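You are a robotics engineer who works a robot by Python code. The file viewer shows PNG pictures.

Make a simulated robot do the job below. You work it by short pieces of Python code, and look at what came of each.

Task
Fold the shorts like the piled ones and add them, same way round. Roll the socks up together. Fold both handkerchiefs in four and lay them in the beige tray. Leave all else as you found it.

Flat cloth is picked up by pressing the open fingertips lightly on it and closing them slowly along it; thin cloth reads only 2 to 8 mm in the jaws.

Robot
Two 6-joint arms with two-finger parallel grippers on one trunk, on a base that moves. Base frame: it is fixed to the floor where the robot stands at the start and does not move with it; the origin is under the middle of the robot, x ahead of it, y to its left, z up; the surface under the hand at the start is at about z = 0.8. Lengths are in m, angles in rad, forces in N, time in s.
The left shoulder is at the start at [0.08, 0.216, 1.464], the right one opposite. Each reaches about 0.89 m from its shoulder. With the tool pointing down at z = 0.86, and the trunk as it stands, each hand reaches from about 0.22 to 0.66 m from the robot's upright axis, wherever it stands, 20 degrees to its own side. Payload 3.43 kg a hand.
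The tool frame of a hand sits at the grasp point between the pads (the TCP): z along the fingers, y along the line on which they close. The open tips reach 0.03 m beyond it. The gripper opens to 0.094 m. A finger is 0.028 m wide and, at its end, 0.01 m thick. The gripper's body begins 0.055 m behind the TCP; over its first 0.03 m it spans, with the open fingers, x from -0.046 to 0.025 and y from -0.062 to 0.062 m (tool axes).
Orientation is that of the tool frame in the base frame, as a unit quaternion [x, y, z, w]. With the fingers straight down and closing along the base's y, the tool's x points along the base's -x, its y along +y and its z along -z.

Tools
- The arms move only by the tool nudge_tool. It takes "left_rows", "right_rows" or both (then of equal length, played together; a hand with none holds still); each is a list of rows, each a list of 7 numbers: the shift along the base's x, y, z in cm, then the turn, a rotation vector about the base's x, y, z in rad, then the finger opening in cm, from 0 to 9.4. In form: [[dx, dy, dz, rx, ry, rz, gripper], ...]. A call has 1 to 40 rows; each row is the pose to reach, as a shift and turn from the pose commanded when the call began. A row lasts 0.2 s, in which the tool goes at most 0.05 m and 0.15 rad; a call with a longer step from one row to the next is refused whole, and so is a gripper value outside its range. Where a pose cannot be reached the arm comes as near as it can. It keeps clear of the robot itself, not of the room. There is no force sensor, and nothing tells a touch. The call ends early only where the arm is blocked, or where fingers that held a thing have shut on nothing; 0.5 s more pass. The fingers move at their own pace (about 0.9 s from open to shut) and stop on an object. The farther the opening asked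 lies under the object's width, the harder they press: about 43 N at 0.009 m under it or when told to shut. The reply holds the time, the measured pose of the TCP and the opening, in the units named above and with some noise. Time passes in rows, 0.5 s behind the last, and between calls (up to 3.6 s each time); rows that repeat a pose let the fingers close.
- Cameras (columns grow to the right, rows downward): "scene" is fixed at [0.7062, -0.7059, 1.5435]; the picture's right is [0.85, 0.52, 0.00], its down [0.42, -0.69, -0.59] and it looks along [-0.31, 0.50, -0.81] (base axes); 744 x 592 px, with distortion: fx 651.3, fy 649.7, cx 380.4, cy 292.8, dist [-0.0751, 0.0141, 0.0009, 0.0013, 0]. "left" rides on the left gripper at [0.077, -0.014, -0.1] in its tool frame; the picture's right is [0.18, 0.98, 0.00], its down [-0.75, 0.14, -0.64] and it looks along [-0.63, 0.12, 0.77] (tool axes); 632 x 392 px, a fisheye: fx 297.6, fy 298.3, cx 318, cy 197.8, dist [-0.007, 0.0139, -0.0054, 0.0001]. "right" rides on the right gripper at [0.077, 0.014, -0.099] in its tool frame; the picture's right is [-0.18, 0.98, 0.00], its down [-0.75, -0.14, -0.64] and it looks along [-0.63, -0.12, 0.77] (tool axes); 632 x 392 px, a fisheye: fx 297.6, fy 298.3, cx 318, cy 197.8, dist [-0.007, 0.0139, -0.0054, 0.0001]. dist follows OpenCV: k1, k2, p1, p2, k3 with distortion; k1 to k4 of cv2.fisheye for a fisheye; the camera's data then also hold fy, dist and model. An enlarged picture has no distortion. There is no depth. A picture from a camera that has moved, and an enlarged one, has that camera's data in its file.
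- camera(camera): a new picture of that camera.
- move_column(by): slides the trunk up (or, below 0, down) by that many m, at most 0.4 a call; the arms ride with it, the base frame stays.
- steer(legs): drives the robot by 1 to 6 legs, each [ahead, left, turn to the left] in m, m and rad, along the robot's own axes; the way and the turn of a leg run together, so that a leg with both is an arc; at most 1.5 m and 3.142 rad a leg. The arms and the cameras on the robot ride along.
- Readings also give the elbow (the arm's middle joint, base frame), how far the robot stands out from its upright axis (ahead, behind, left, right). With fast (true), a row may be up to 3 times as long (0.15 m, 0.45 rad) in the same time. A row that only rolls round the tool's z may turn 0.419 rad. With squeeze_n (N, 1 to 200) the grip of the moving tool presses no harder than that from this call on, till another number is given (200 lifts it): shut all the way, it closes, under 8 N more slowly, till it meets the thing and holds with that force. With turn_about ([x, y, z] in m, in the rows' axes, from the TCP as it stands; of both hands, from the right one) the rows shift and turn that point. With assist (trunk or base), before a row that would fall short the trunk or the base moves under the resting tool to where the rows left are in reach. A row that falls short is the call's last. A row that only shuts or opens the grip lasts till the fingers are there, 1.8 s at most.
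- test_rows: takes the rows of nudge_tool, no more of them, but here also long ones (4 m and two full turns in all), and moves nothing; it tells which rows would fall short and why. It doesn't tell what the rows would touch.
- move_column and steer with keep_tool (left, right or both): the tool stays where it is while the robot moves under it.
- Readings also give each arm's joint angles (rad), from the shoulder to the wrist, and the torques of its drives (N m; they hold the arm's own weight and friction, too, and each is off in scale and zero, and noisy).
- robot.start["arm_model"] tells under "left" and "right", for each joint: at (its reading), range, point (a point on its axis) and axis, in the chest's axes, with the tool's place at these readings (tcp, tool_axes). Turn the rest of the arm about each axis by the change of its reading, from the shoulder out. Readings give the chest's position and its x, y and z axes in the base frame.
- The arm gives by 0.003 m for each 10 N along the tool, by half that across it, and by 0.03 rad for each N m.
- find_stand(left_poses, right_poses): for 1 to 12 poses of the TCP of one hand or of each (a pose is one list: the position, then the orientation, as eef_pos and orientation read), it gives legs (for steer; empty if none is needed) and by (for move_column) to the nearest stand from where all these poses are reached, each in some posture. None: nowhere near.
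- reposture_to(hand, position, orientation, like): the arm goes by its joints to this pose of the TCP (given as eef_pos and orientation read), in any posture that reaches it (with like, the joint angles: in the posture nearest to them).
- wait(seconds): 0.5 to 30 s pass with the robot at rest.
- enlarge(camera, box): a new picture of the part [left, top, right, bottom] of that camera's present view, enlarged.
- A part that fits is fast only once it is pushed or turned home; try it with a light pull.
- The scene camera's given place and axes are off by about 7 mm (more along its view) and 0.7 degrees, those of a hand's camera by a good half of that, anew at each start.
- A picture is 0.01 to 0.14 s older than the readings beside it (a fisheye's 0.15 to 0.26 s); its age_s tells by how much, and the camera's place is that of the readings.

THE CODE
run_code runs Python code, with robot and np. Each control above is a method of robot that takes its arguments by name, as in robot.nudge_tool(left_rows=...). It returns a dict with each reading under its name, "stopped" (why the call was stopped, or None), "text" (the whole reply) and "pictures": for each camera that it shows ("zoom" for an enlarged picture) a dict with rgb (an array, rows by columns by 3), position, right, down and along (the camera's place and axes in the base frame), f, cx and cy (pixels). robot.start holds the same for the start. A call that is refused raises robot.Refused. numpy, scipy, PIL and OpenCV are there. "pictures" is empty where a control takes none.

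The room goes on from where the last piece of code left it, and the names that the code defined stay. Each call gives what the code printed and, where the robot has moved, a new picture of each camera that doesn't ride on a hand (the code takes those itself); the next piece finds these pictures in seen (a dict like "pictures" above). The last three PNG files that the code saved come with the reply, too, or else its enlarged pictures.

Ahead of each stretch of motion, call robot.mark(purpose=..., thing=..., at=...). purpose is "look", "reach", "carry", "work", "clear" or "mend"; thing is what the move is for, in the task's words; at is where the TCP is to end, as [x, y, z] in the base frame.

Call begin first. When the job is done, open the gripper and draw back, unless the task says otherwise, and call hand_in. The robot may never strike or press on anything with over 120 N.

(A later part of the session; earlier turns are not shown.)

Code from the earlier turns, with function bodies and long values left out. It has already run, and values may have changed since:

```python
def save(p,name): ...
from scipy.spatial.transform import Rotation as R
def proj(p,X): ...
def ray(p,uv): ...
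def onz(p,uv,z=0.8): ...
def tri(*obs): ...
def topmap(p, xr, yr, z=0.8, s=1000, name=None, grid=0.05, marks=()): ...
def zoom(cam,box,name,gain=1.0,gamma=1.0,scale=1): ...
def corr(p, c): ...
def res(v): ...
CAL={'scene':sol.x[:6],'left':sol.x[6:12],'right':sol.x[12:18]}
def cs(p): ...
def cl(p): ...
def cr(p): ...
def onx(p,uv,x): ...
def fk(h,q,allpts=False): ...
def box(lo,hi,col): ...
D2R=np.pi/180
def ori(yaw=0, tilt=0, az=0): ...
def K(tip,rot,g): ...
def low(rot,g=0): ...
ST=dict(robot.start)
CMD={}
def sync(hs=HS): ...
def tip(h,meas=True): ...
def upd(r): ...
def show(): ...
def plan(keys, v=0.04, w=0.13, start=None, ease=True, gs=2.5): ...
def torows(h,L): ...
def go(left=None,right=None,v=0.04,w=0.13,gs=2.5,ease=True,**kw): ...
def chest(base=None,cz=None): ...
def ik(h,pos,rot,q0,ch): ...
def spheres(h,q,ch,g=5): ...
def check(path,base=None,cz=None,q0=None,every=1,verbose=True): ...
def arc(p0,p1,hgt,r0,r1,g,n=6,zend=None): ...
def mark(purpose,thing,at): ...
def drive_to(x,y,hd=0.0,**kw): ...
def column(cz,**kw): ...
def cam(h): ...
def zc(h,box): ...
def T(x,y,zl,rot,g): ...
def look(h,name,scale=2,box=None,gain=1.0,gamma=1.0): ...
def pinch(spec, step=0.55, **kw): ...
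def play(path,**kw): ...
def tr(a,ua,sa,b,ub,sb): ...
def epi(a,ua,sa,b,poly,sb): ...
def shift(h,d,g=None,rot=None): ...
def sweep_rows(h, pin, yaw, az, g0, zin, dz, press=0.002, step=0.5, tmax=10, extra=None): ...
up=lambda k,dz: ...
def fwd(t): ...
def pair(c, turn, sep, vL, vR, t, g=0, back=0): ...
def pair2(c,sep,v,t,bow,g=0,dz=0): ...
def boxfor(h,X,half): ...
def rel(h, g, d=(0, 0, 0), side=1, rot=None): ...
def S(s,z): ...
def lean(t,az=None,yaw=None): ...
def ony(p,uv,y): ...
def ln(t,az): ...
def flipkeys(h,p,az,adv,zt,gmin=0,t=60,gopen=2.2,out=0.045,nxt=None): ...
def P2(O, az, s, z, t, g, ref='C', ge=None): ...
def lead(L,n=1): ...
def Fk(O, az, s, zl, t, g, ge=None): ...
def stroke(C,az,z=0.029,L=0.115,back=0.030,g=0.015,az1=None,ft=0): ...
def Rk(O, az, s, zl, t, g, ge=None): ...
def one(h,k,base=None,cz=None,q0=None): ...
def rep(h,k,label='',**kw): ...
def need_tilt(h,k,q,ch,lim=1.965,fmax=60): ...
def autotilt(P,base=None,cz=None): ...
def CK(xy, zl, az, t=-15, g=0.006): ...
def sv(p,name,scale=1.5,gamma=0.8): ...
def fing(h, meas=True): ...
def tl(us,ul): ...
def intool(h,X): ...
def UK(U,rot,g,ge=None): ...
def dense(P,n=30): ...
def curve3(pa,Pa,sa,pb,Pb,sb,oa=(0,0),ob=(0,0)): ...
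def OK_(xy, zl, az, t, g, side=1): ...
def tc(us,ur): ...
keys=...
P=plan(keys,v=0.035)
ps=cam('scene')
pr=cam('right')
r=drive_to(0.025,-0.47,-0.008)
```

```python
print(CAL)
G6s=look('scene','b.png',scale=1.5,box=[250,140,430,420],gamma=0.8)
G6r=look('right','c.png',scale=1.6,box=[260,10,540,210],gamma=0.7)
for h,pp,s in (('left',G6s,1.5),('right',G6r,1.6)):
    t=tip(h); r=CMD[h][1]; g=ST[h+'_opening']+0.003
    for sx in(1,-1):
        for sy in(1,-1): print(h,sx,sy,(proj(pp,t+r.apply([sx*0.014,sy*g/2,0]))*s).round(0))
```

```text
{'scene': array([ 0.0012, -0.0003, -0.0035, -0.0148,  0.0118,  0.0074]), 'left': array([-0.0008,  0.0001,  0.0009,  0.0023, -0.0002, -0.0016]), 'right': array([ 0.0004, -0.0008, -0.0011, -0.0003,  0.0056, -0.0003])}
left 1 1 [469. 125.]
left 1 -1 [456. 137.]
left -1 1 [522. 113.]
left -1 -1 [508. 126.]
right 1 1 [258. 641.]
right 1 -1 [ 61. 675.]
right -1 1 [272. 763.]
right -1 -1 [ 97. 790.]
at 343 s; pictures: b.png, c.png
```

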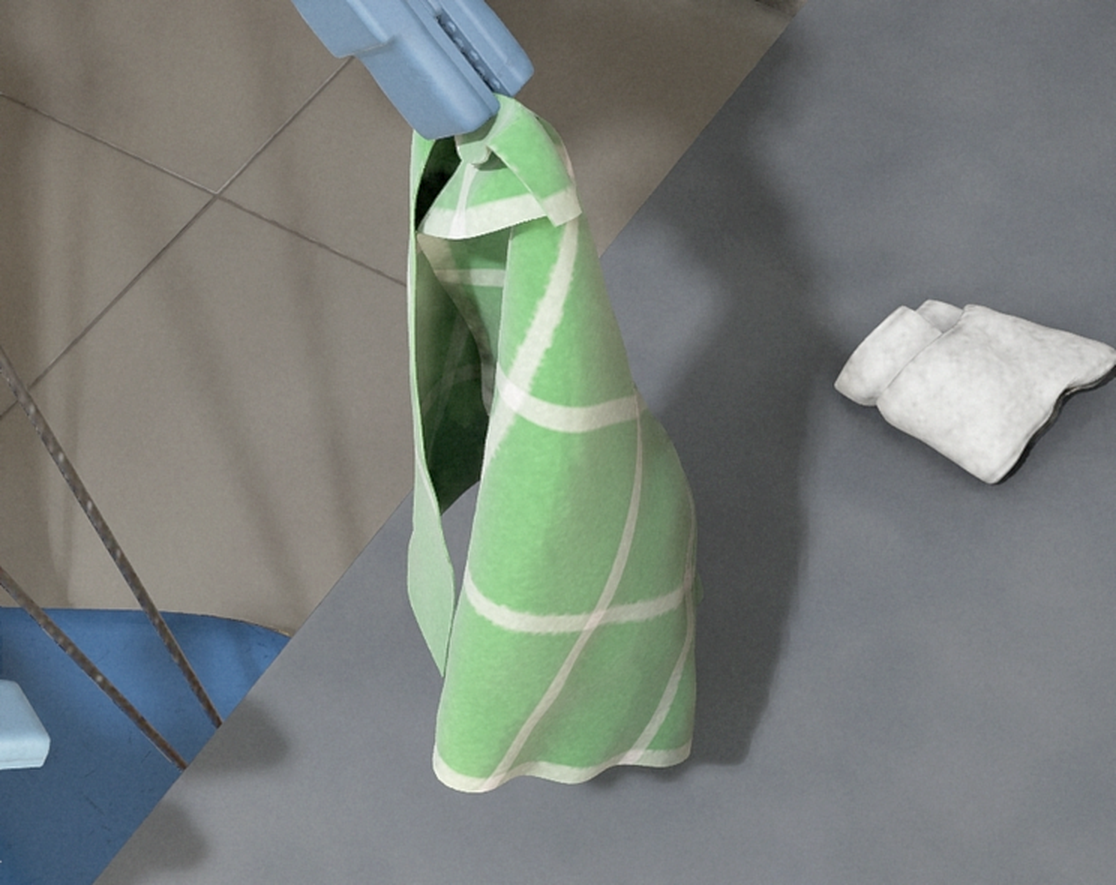

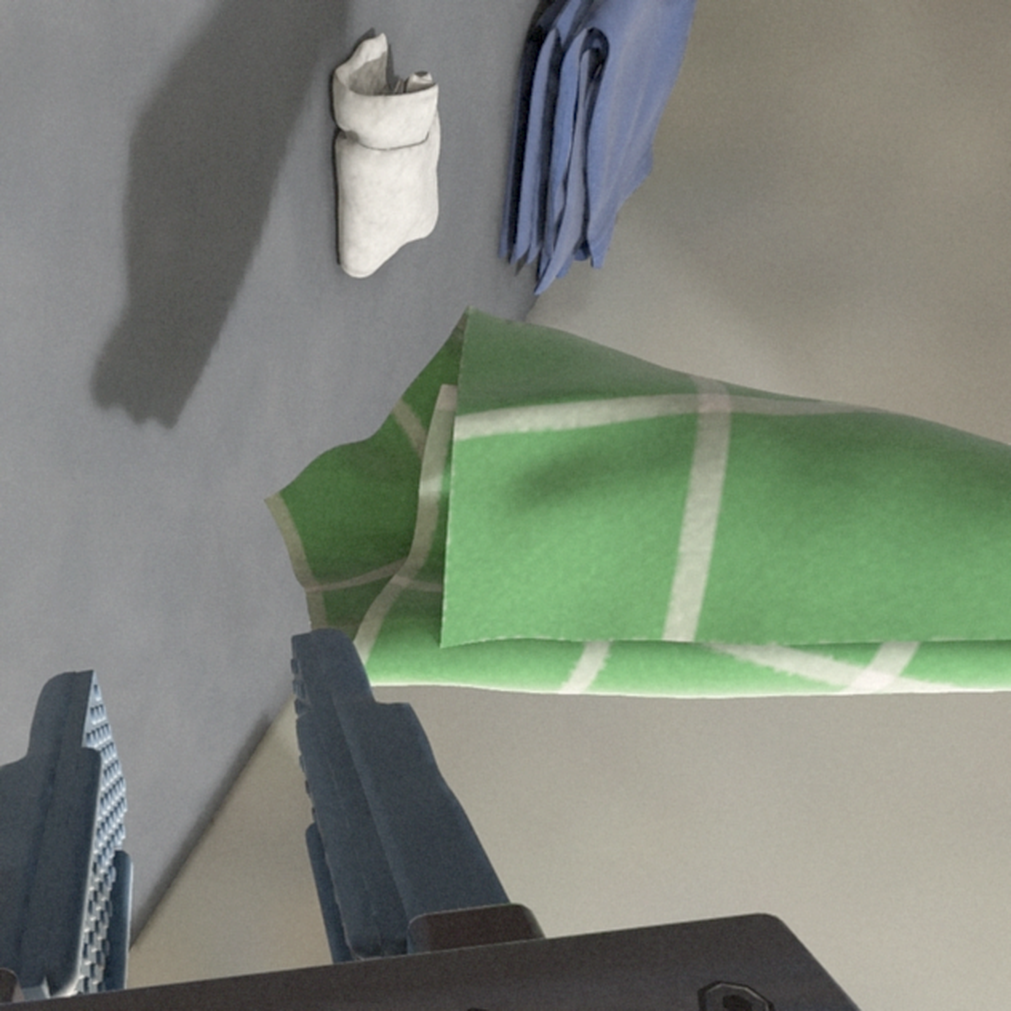

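```python
G7s=look('scene','b.png',scale=1.5,box=[280,290,380,410],gamma=0.8)
G7r=look('right','c.png',scale=1.6,box=[340,20,520,170],gamma=0.7)
o_s=np.array([-11,-18]); o_r=np.array([28,-5])
def tc(us,ur): return tr(G6s,np.array(us)-o_s,1.5,G6r,np.array(ur)-o_r,1.6)
print('A',tc((444,678),(441,646)))
print(curve3(G6r,[(560,639),(680,640),(850,641)],1.6,G6s,[(444,678),(455,585),(440,520),(420,440),(412,340),(410,270)],1.5,o_r,o_s))
print(curve3(G6r,[(446,560),(450,490),(455,428)],1.6,G6s,[(444,678),(425,635),(408,595),(409,540),(414,500)],1.5,o_r,o_s))
print('other fold',tc((470,588),(570,690)),tc((498,378),(850,692)))
print(np.round(G6s['position'],3),np.round(G6r['position'],3))
```

```text
A (array([ 0.4935, -0.4793,  1.0028]), np.float64(0.0007))
[[ 0.4912 -0.4658  1.0367  0.0001  0.2119]
 [ 0.4847 -0.4611  1.0678  0.0002  0.4437]
 [ 0.4779 -0.4544  1.1043  0.      0.6821]]
[[ 0.471  -0.4633  0.998   0.      0.3884]
 [ 0.4576 -0.449   0.9928  0.      0.6116]
 [ 0.4478 -0.4352  0.988   0.      0.7851]]
other fold (array([ 0.5022, -0.4725,  1.046 ]), np.float64(0.0027)) (array([ 0.5014, -0.4475,  1.1146]), np.float64(0.0038))
[ 0.708 -0.707  1.546] [ 0.279 -0.624  1.081]
at 343 s; pictures: b.png, c.png
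```

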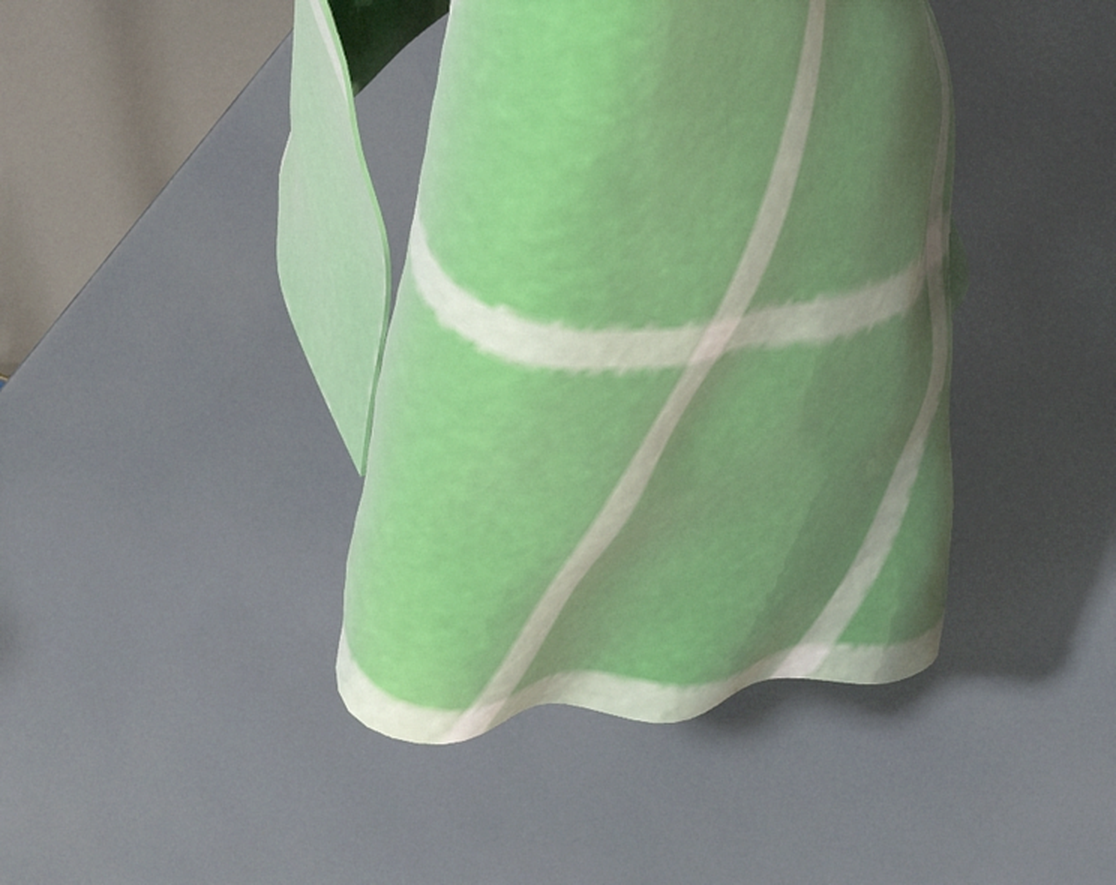

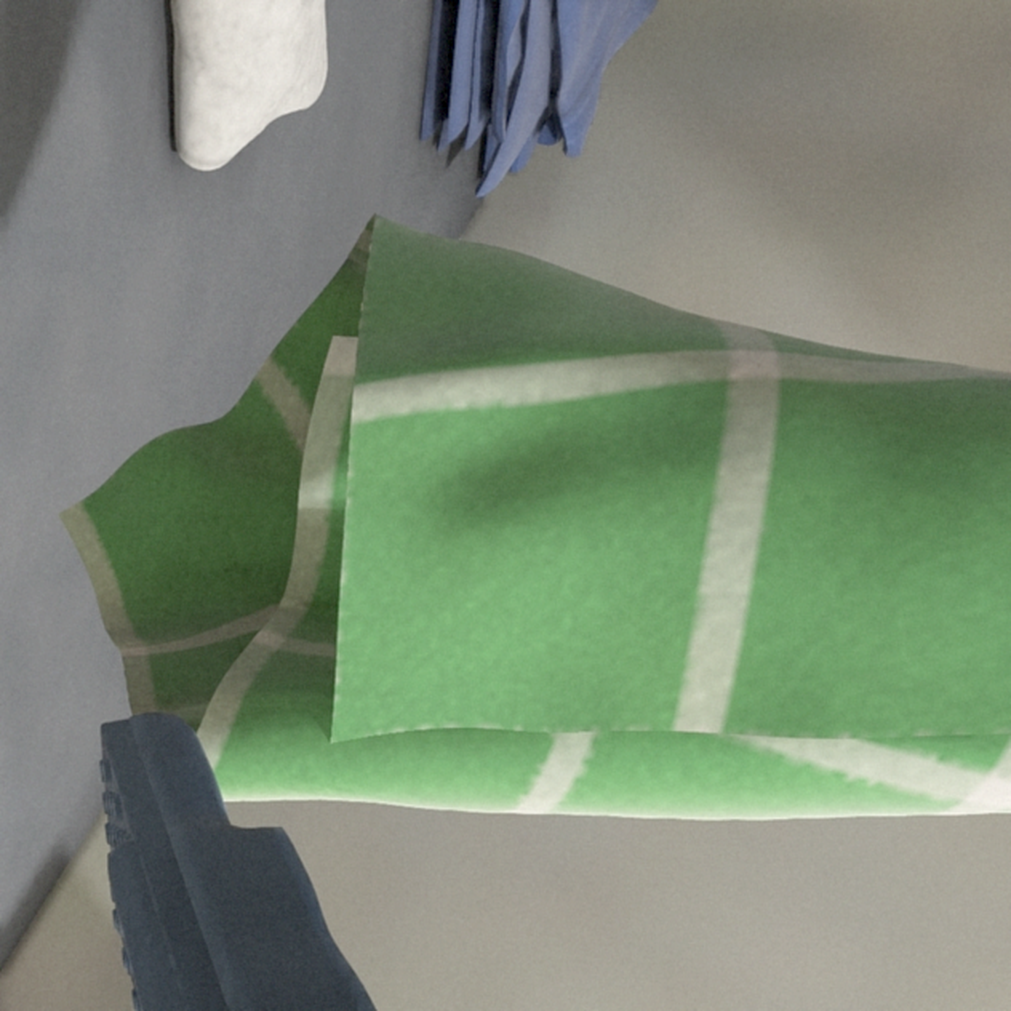

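```python
rL=CMD['left'][1]
Rz=lambda d:R.from_euler('z',d*D2R)
rR=ori(80,70,80)
keys={'left':[K((0.502,-0.41,1.19),Rz(-30)*rL,0),K((0.52,-0.40,1.19),Rz(-60)*rL,0)],
      'right':[K((0.43,-0.555,1.01),ori(30,60,70),3.5),K((0.462,-0.515,1.015),rR,3.5)]}
P=plan(keys,v=0.03,w=0.13); check(P,every=3)
mark('reach','green handkerchief',keys['right'][-1][0])
print(play(P)); show()
```

```text
0 | l [-0.59  0.04  2.47 -0.38 -1.84  0.15] e0.000 wall0.323 sill0.30 tab0.412 | r [ 0.19 -0.40  2.10  0.88 -1.40  0.06] e0.000 wall0.403 sill0.35 tab0.209 | gap 0.185
 3 | l [-0.42  0.02  2.50 -0.11 -1.79 -0.08] e0.000 wall0.314 sill0.29 tab0.412 | r [ 0.20 -0.34  2.02  0.97 -1.44 -0.33] e0.000 wall0.385 sill0.33 tab0.209 | gap 0.206
 6 | l [-0.25  0.04  2.48  0.17 -1.79 -0.33] e0.000 wall0.304 sill0.29 tab0.412 | r [ 0.19 -0.26  1.94  1.03 -1.50 -0.70] e0.000 wall0.363 sill0.31 tab0.208 | gap 0.210
 9 | l [-0.10  0.09  2.41  0.43 -1.84 -0.56] e0.000 wall0.294 sill0.28 tab0.411 | r [ 0.17 -0.19  1.83  1.13 -1.50 -1.09] e0.000 wall0.337 sill0.28 tab0.180 | gap 0.209
12 | l [-0.00  0.17  2.29  0.64 -1.93 -0.77] e0.000 wall0.273 sill0.28 tab0.388 | r [ 0.12 -0.10  1.70  1.21 -1.52 -1.46] e0.000 wall0.309 sill0.25 tab0.161 | gap 0.204
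13 | l [ 0.01  0.19  2.27  0.67 -1.94 -0.80] e0.000 wall0.268 sill0.27 tab0.362 | r [ 0.11 -0.08  1.68  1.22 -1.53 -1.53] e0.000 wall0.304 sill0.25 tab0.159 | gap 0.200
True
left tip [ 0.5196 -0.4017  1.1908] err mm [-0.4 -1.7  0.8] rot 0.003 open 0.0019 q [0.005, 0.192, 0.0, 2.272, 0.672, -1.944, -0.799] tau [-1.21, 10.64, 0.85, 7.1, 0.44, 0.78, 0.13]
right tip [ 0.4615 -0.5165  1.0152] err mm [-0.5 -1.5  0.2] rot 0.006 open 0.0352 q [0.112, -0.086, 0.0, 1.679, 1.22, -1.536, -1.531] tau [0.46, 5.53, -0.2, 4.95, 1.22, 0.22, -0.1]
t 346.1 base [0.0248, -0.4767, -0.015] chest [0.0248, -0.4775, 1.4893]
at 346 s; pictures: scene
```

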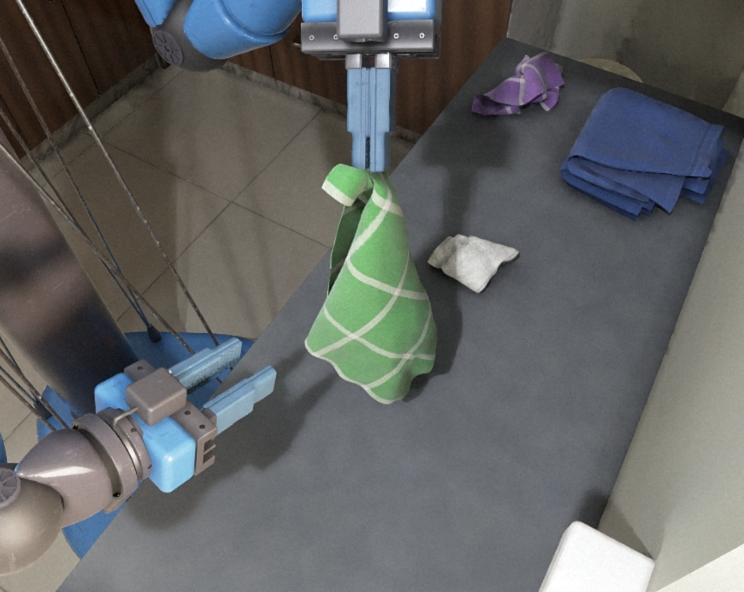

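```python
G6s=look('scene','b.png',scale=1.5,box=[220,140,440,440],gamma=0.8)
G6r=look('right','c.png',scale=1.6,box=[210,30,490,250],gamma=0.7)
G6l=look('left','a.png',scale=1.6,box=[180,0,460,180],gamma=0.7)
```

```text
at 347 s; pictures: b.png, c.png, a.png
```

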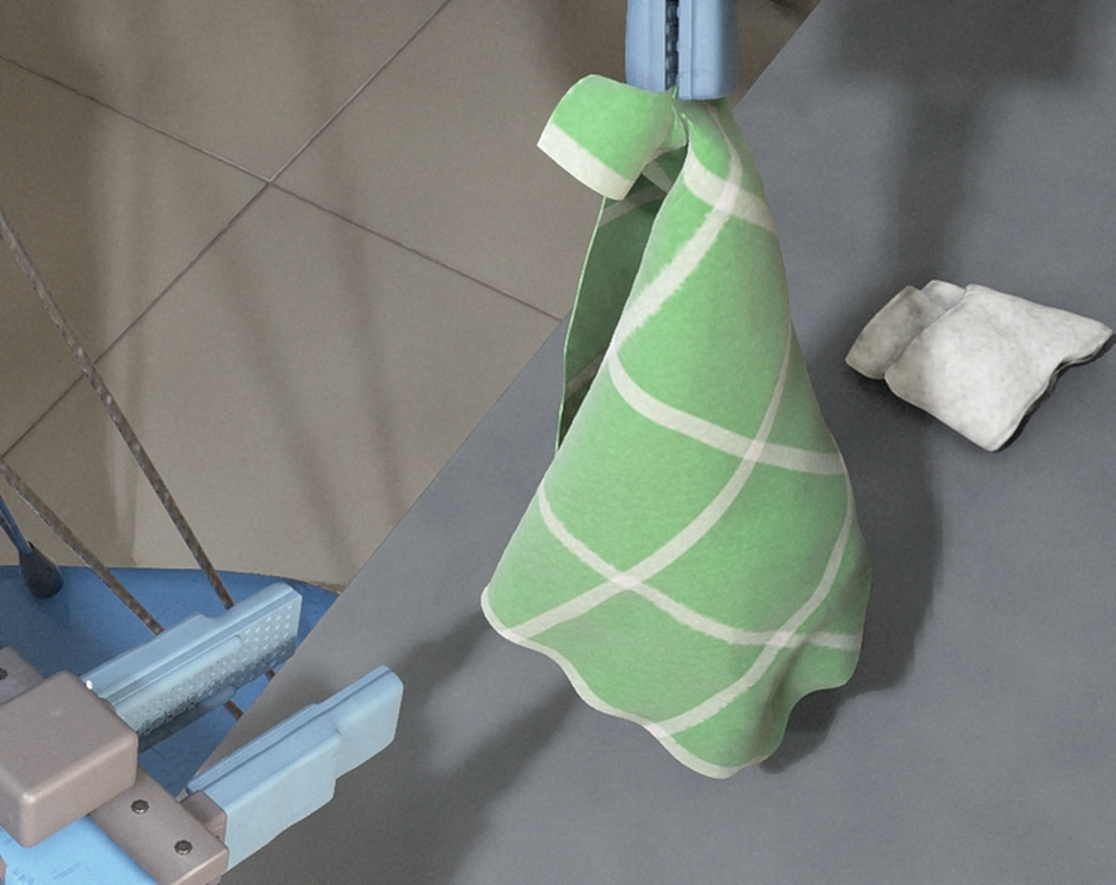

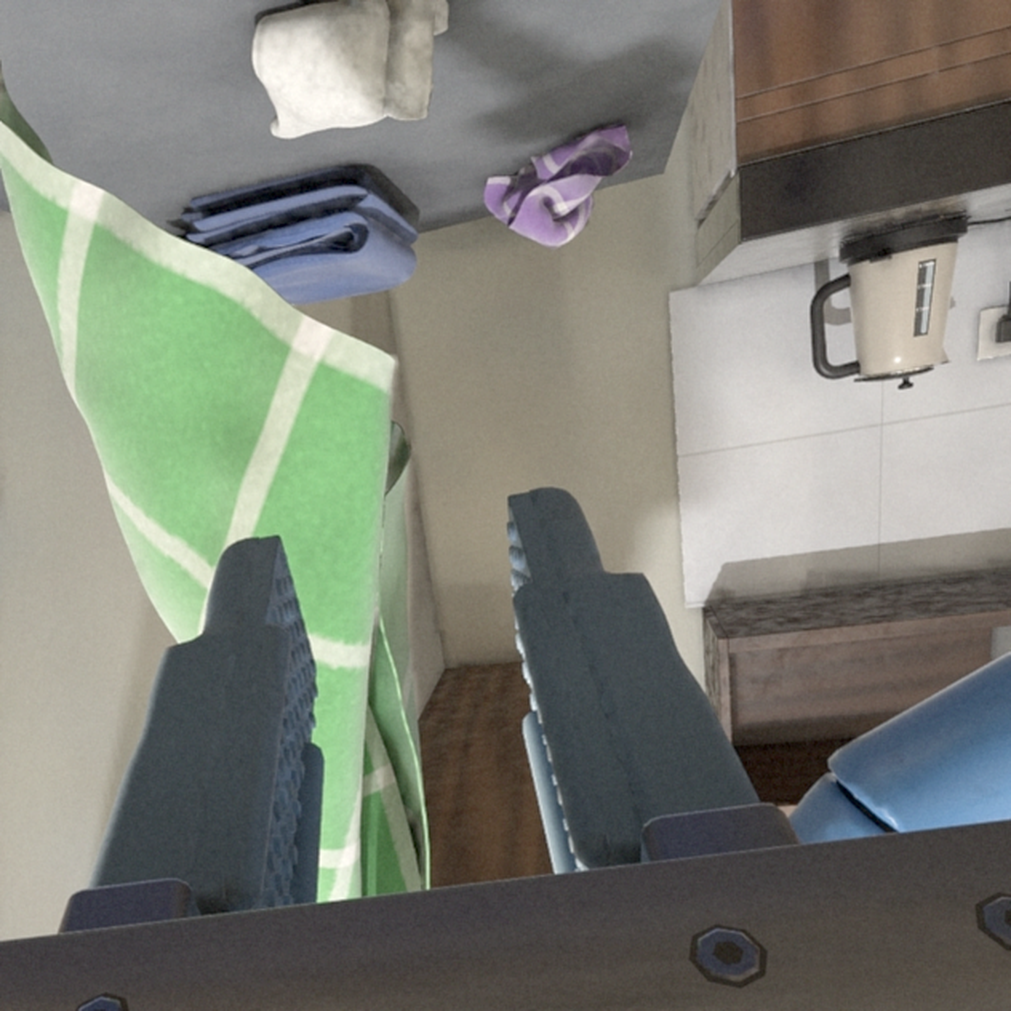

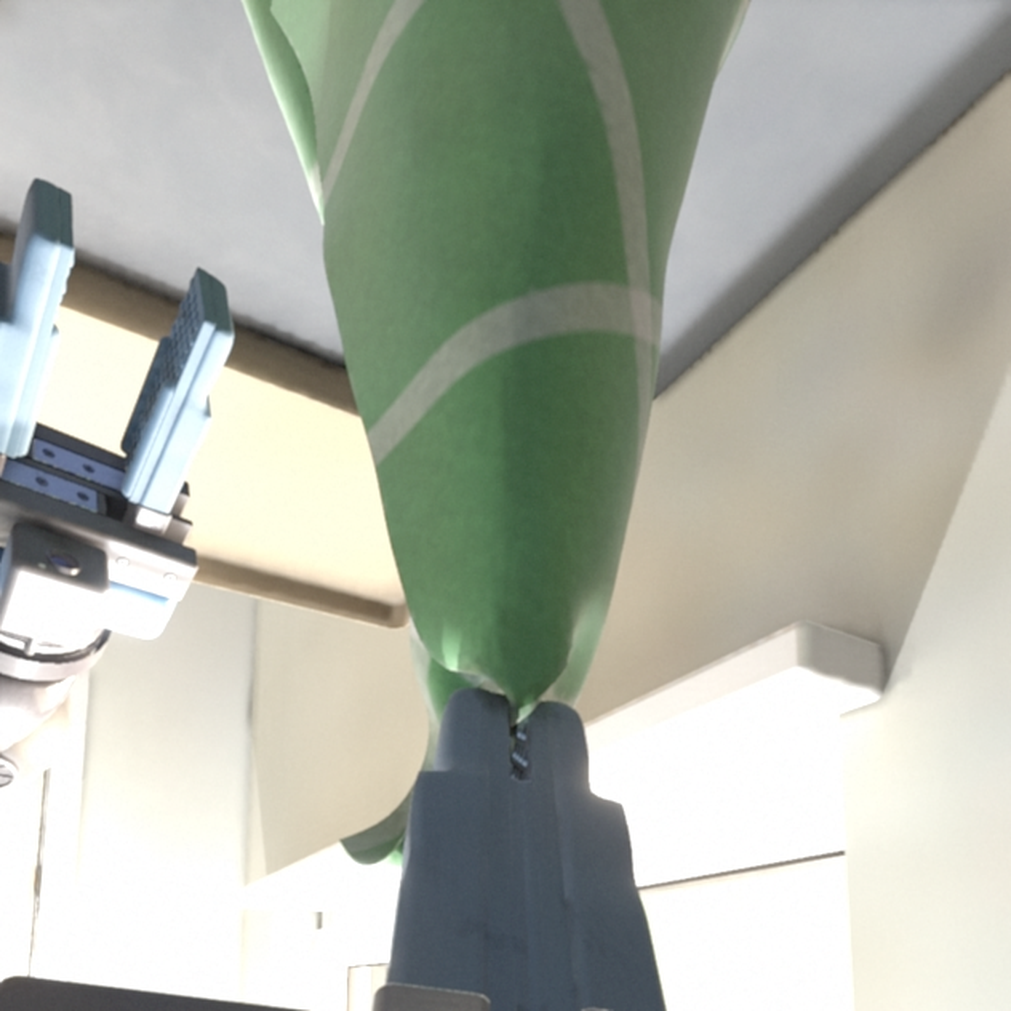

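```python
t=tip('right'); r=CMD['right'][1]; g=ST['right_opening']+0.003
for sx in(1,-1):
    for sy in(1,-1): X=t+r.apply([sx*0.014,sy*g/2,0]); print(sx,sy,(proj(G6r,X)*1.6).round(0),(proj(G6s,X)*1.5).round(0))
o_s=np.array([-9,-15]); o_r=np.array([29,-5])
print(curve3(G6r,[(428,870),(420,770),(400,690),(381,620)],1.6,G6s,[(603,200),(585,260),(568,325),(562,380),(557,450),(552,500)],1.5,o_r,o_s))
print('O stripes',tr(G6s,np.array((541,490))-o_s,1.5,G6r,np.array((368,655))-o_r,1.6),tr(G6s,np.array((612,358))-o_s,1.5,G6r,np.array((358,857))-o_r,1.6),tr(G6s,np.array((483,600))-o_s,1.5,G6r,np.array((394,358))-o_r,1.6))
for y in (-0.45,-0.44,-0.43): print(ony(G6r,(np.array((385,490))-o_r)/1.6,y))
look('right','c.png',scale=1.6,box=[290,90,380,230],gamma=0.7)
```

```text
1 1 [465. 514.] [293. 665.]
1 -1 [239. 553.] [375. 735.]
-1 1 [482. 653.] [302. 605.]
-1 -1 [280. 684.] [386. 675.]
[[ 0.4968 -0.408   1.1327  0.      0.0993]
 [ 0.4908 -0.4169  1.0909  0.      0.4238]
 [ 0.4906 -0.4233  1.0615  0.      0.6623]
 [ 0.4909 -0.4284  1.0383  0.      0.8212]]
O stripes (array([ 0.4938, -0.4436,  1.0433]), np.float64(0.002)) (array([ 0.5146, -0.431 ,  1.1126]), np.float64(0.0025)) (array([ 0.4711, -0.4546,  0.9714]), np.float64(0.0026))
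[ 0.4774 -0.45    1.0012]
[ 0.4801 -0.44    1.002 ]
[ 0.4827 -0.43    1.0027]
at 347 s; pictures: c.png
```

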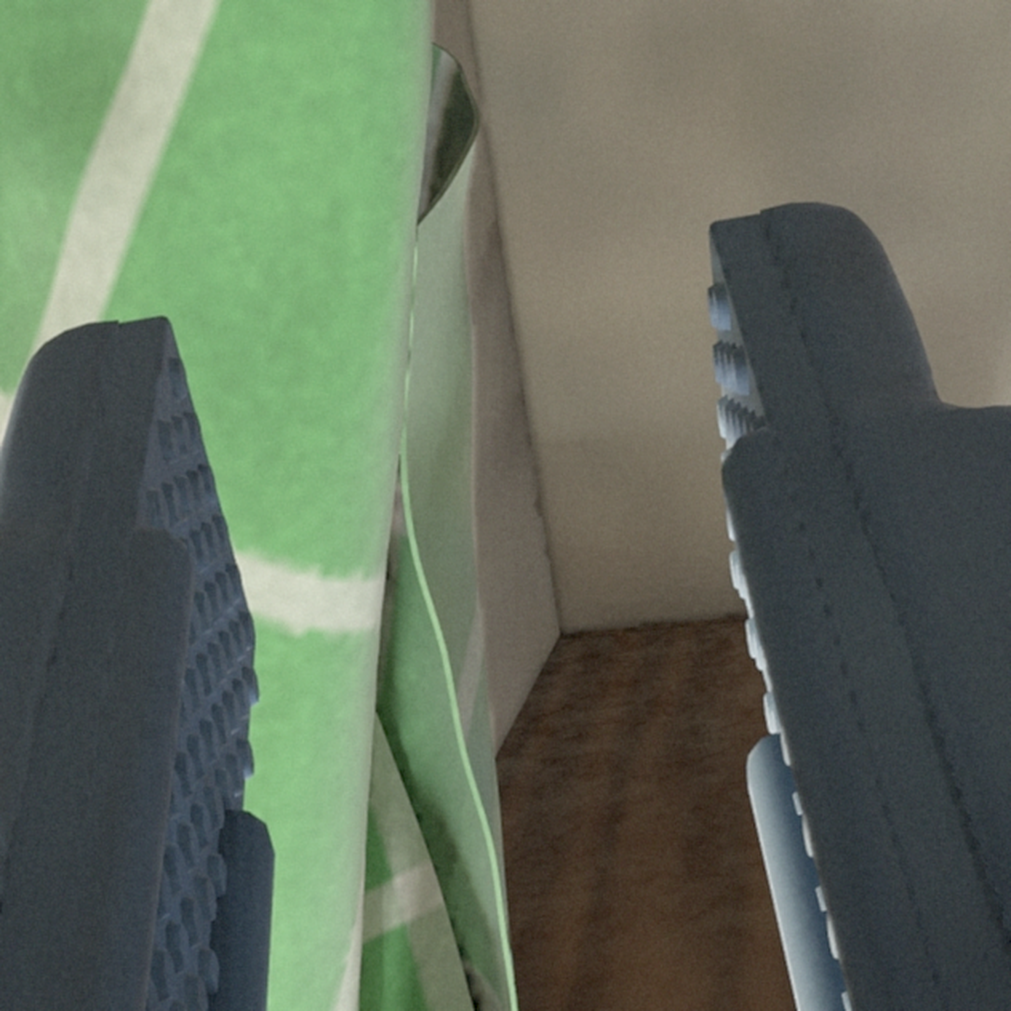

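```python
def WS(w,s,z,az=80): 
    a=az*D2R; return np.array([w*np.sin(a)+s*np.cos(a),-w*np.cos(a)+s*np.sin(a),z])
mark('reach','green handkerchief',K(WS(0.543,-0.322,1.014),rR,0)[0])
print(go(right=[K(WS(0.549,-0.365,1.098),rR,2.2),K(WS(0.549,-0.308,1.092),rR,2.2)],v=[0.03,0.018])); show()
G6s=look('scene','b.png',scale=1.5,box=[240,160,440,400],gamma=0.8)
G6r=look('right','c.png',scale=1.6,box=[230,30,450,250],gamma=0.7)
G6l=look('left','a.png',scale=1.6,box=[180,0,460,180],gamma=0.7)
```

```text
True
left tip [ 0.5201 -0.4017  1.1903] err mm [ 0.1 -1.7  0.3] rot 0.003 open 0.0019 q [0.005, 0.192, 0.0, 2.272, 0.67, -1.943, -0.799] tau [-1.12, 10.96, 1.04, 7.12, 0.51, 0.7, 0.08]
right tip [ 0.4872 -0.4003  1.092 ] err mm [-0.  -1.7 -0. ] rot 0.003 open 0.0223 q [-0.227, 0.003, 0.0, 1.824, 1.122, -1.311, -1.187] tau [0.37, 7.02, -0.18, 5.39, 1.19, 0.7, -0.22]
t 349.4 base [0.0248, -0.4767, -0.015] chest [0.0253, -0.4775, 1.4893]
at 350 s; pictures: scene, b.png, c.png, a.png
```

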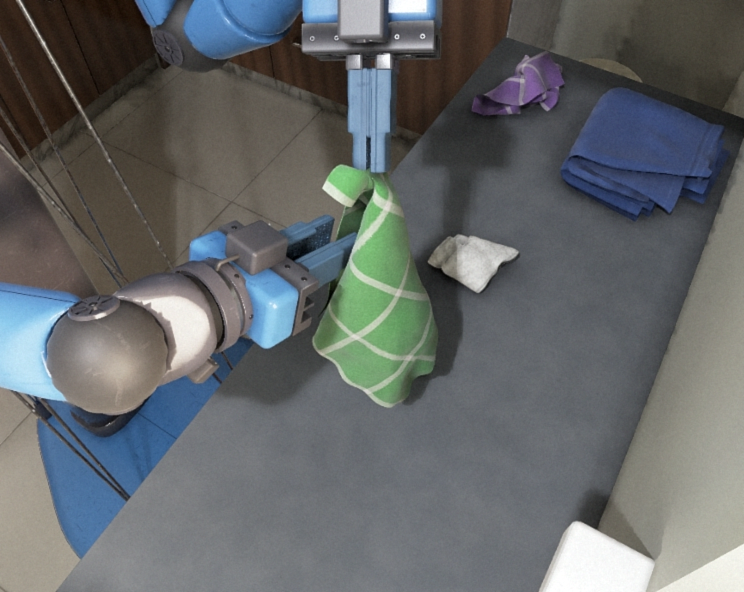

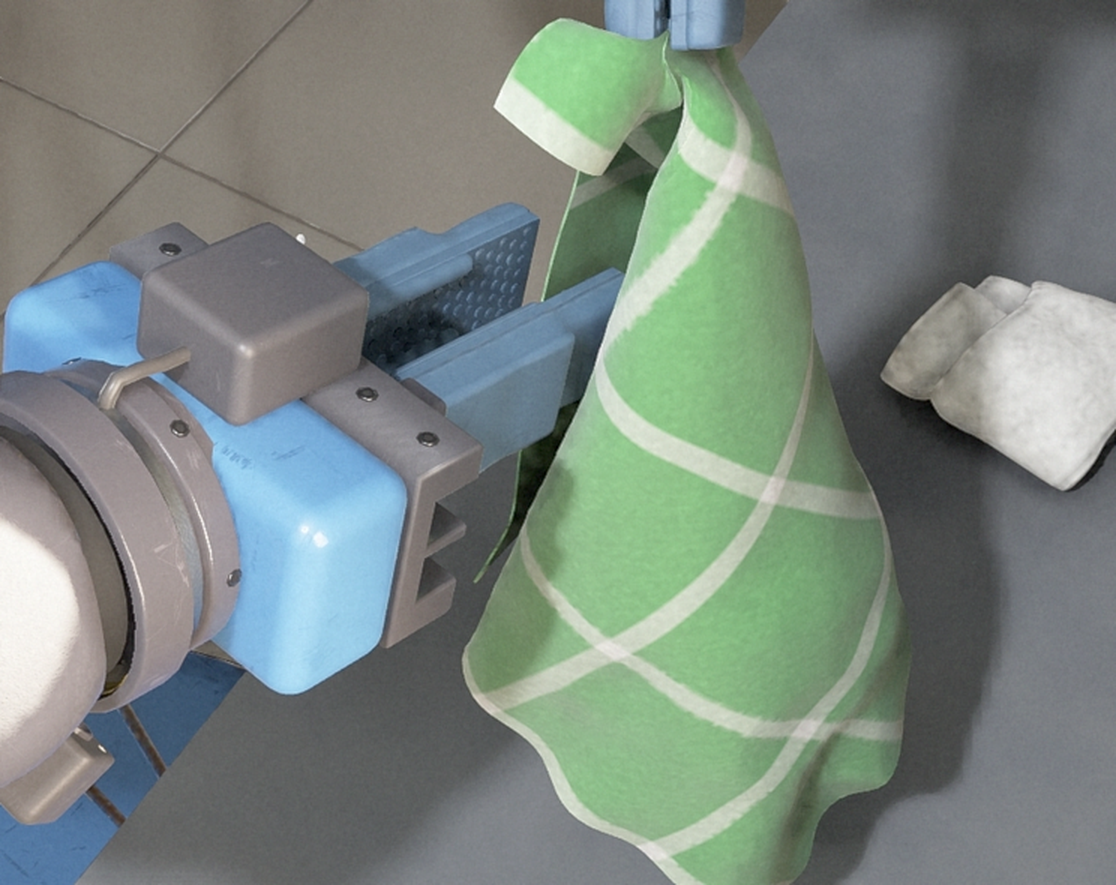

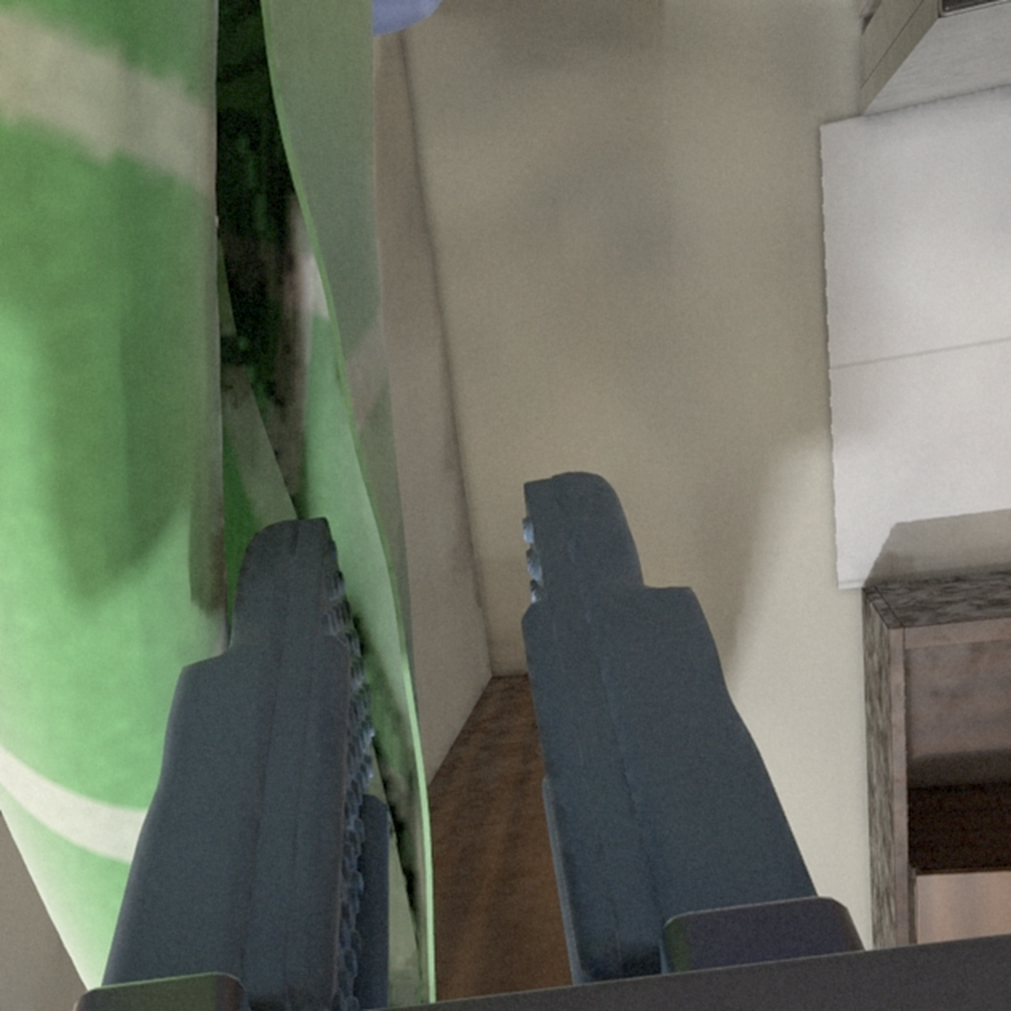

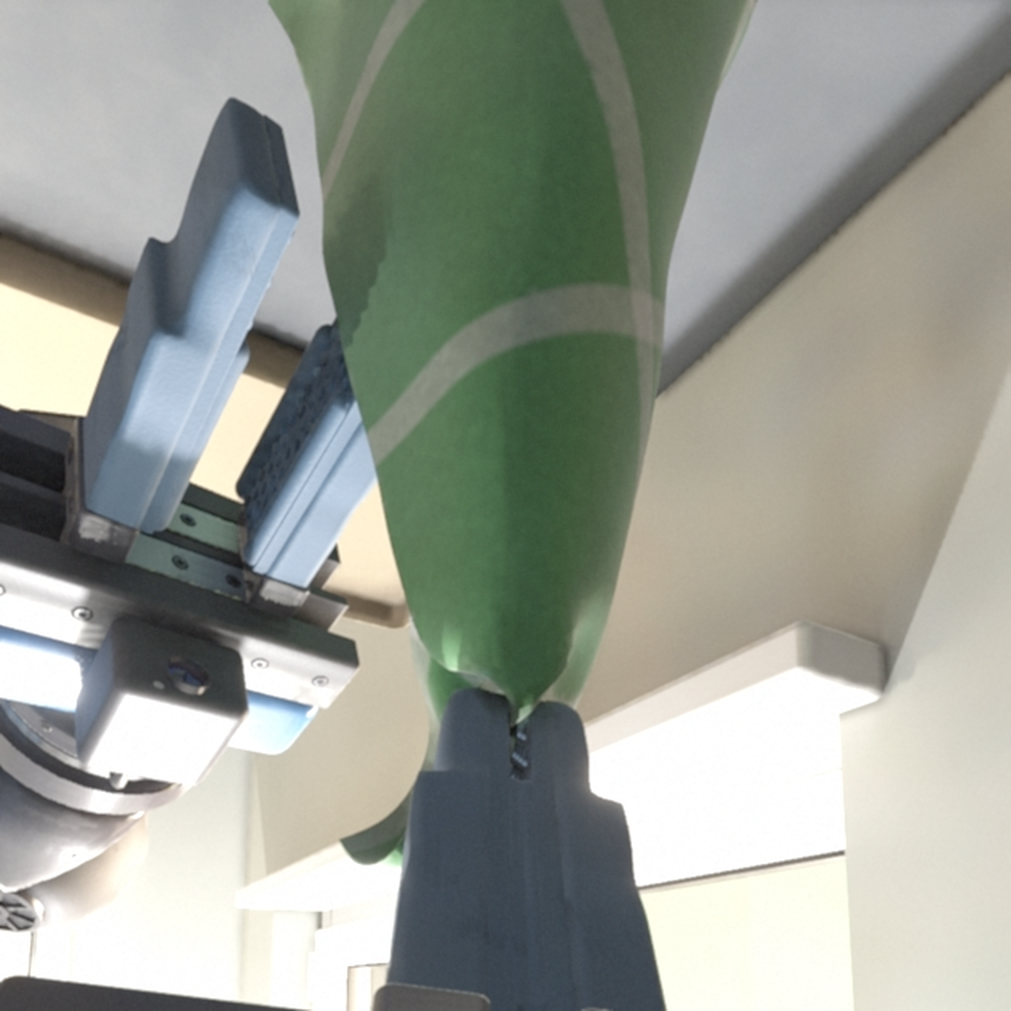

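```python
print(go(right=[K(WS(0.548,-0.315,1.05),rR,2.2),K(WS(0.543,-0.321,1.014),rR,2.2)],v=0.02)); show()
G6s=look('scene','b.png',scale=1.5,box=[270,240,400,400],gamma=0.8)
G6r=look('right','c.png',scale=1.6,box=[250,70,410,230],gamma=0.7)
G6l=look('left','a.png',scale=1.6,box=[200,0,380,100],gamma=0.7)
```

```text
True
left tip [ 0.5201 -0.4017  1.1904] err mm [ 0.1 -1.7  0.4] rot 0.003 open 0.0019 q [0.005, 0.192, 0.0, 2.272, 0.67, -1.943, -0.799] tau [-0.92, 10.49, 1.1, 6.84, 0.54, 0.71, 0.1]
right tip [ 0.4792 -0.4121  1.014 ] err mm [ 0.2 -1.7 -0. ] rot 0.005 open 0.0223 q [-0.199, -0.03, 0.0, 1.614, 1.197, -1.237, -1.431] tau [-0.11, 6.8, -0.14, 5.2, 1.09, 0.41, -0.12]
t 351.5 base [0.0248, -0.4767, -0.015] chest [0.0252, -0.4775, 1.4893]
at 352 s; pictures: scene, b.png, c.png, a.png
```

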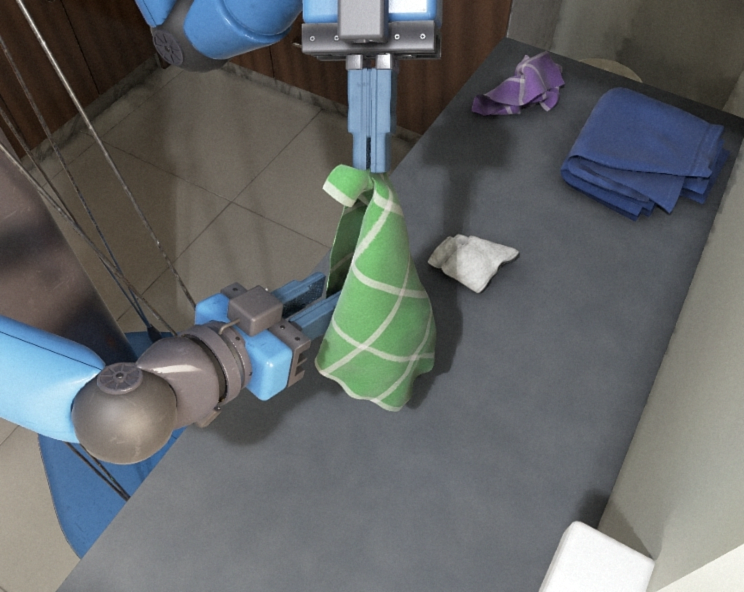

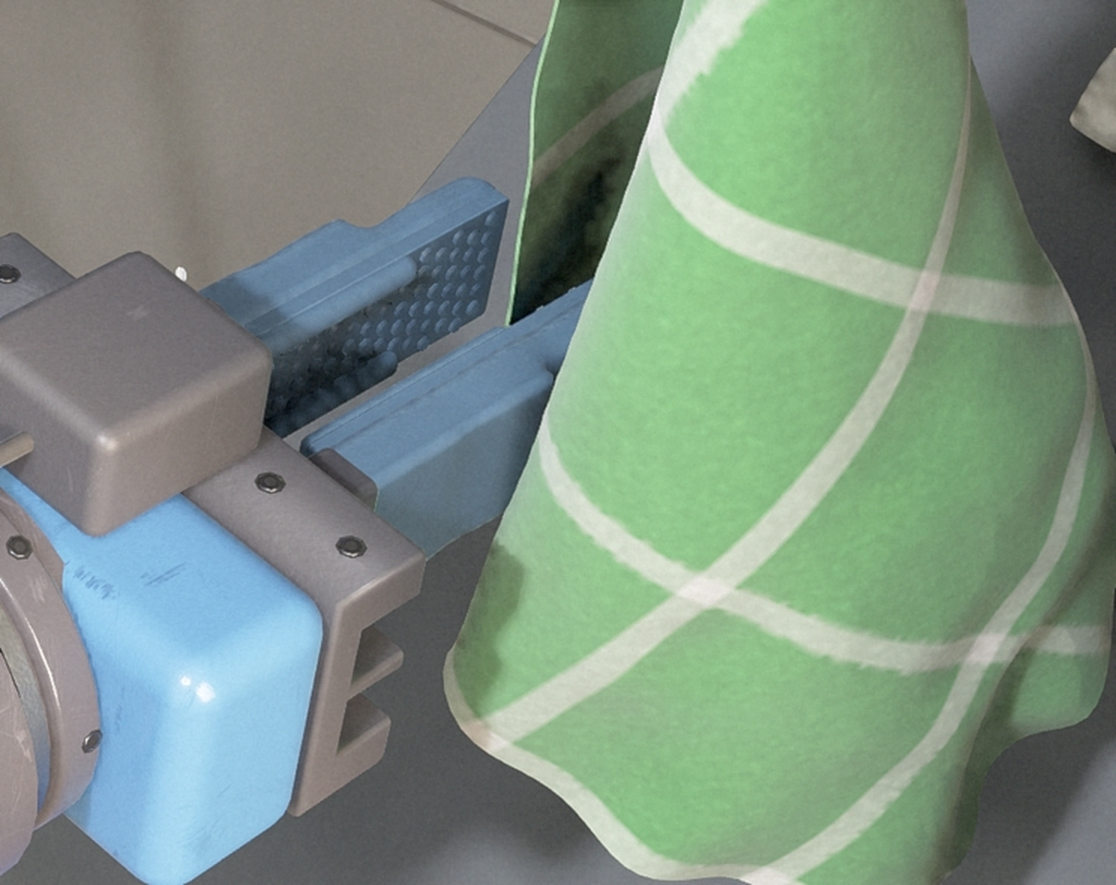

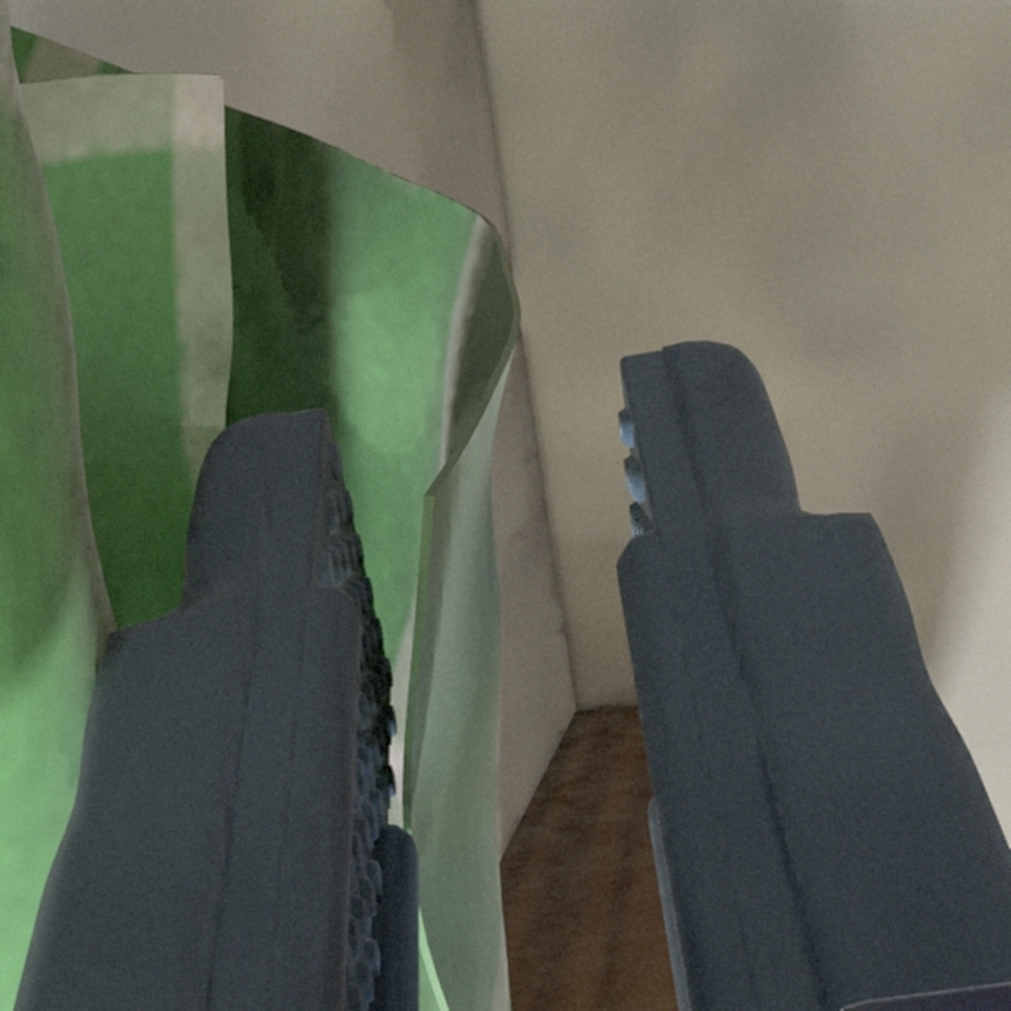

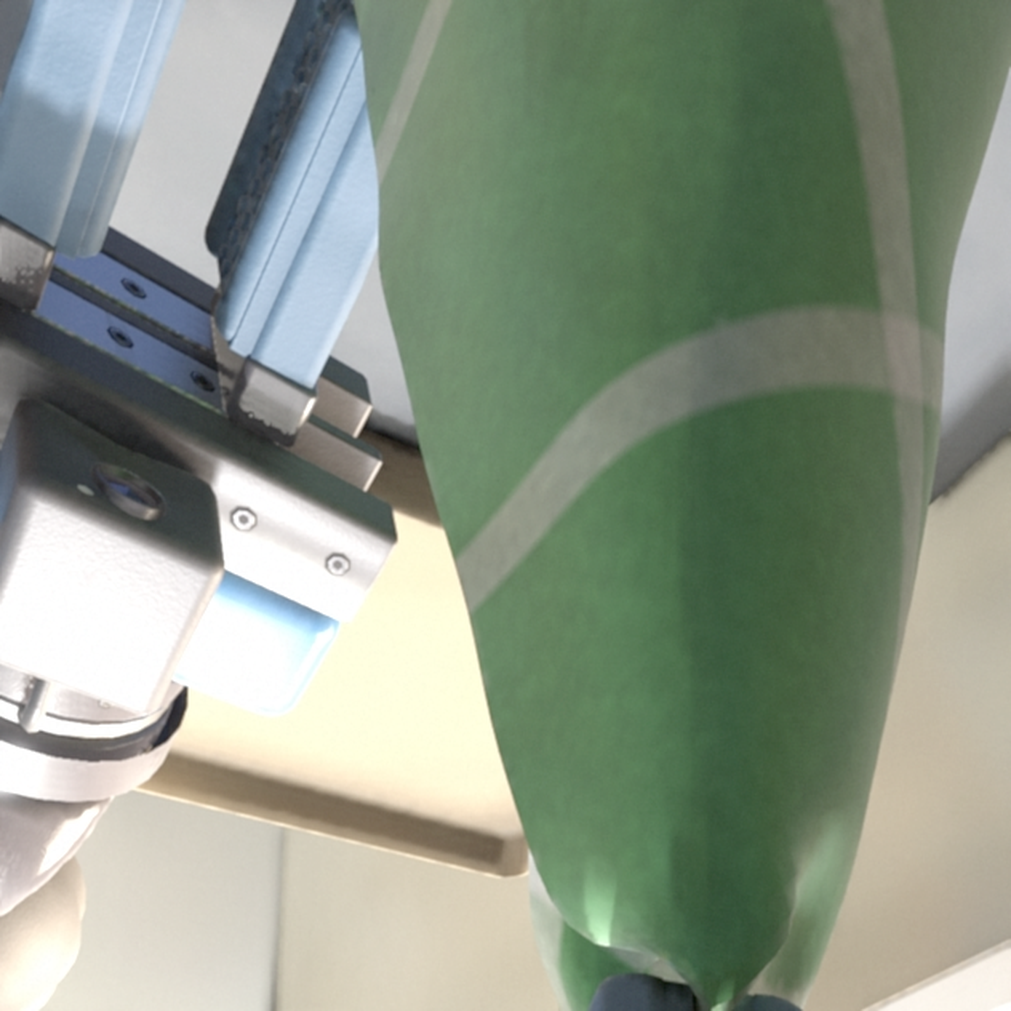

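```python
play({'right':[K(WS(0.5455,-0.321,1.012),rR,1.2),K(WS(0.547,-0.321,1.0105),rR,0),K(WS(0.547,-0.321,1.0105),rR,0)]}); show()
G6r=look('right','c.png',scale=1.6,box=[250,70,410,230],gamma=0.7)
G6s=look('scene','b.png',scale=1.5,box=[270,240,400,400],gamma=0.8)
```

```text
left tip [ 0.5203 -0.4017  1.1902] err mm [ 0.3 -1.7  0.2] rot 0.003 open 0.0019 q [0.005, 0.192, 0.0, 2.272, 0.67, -1.943, -0.799] tau [-1.13, 10.96, 1.28, 6.87, 0.56, 0.74, 0.09]
right tip [ 0.483  -0.4128  1.0103] err mm [ 0.  -1.7 -0.2] rot 0.003 open 0.0018 q [-0.195, -0.017, 0.0, 1.592, 1.203, -1.237, -1.443] tau [0.34, 7.44, -0.12, 4.97, 1.21, 0.32, -0.18]
t 352.5 base [0.0248, -0.4767, -0.015] chest [0.0255, -0.4774, 1.4893]
at 354 s; pictures: scene, c.png, b.png
```

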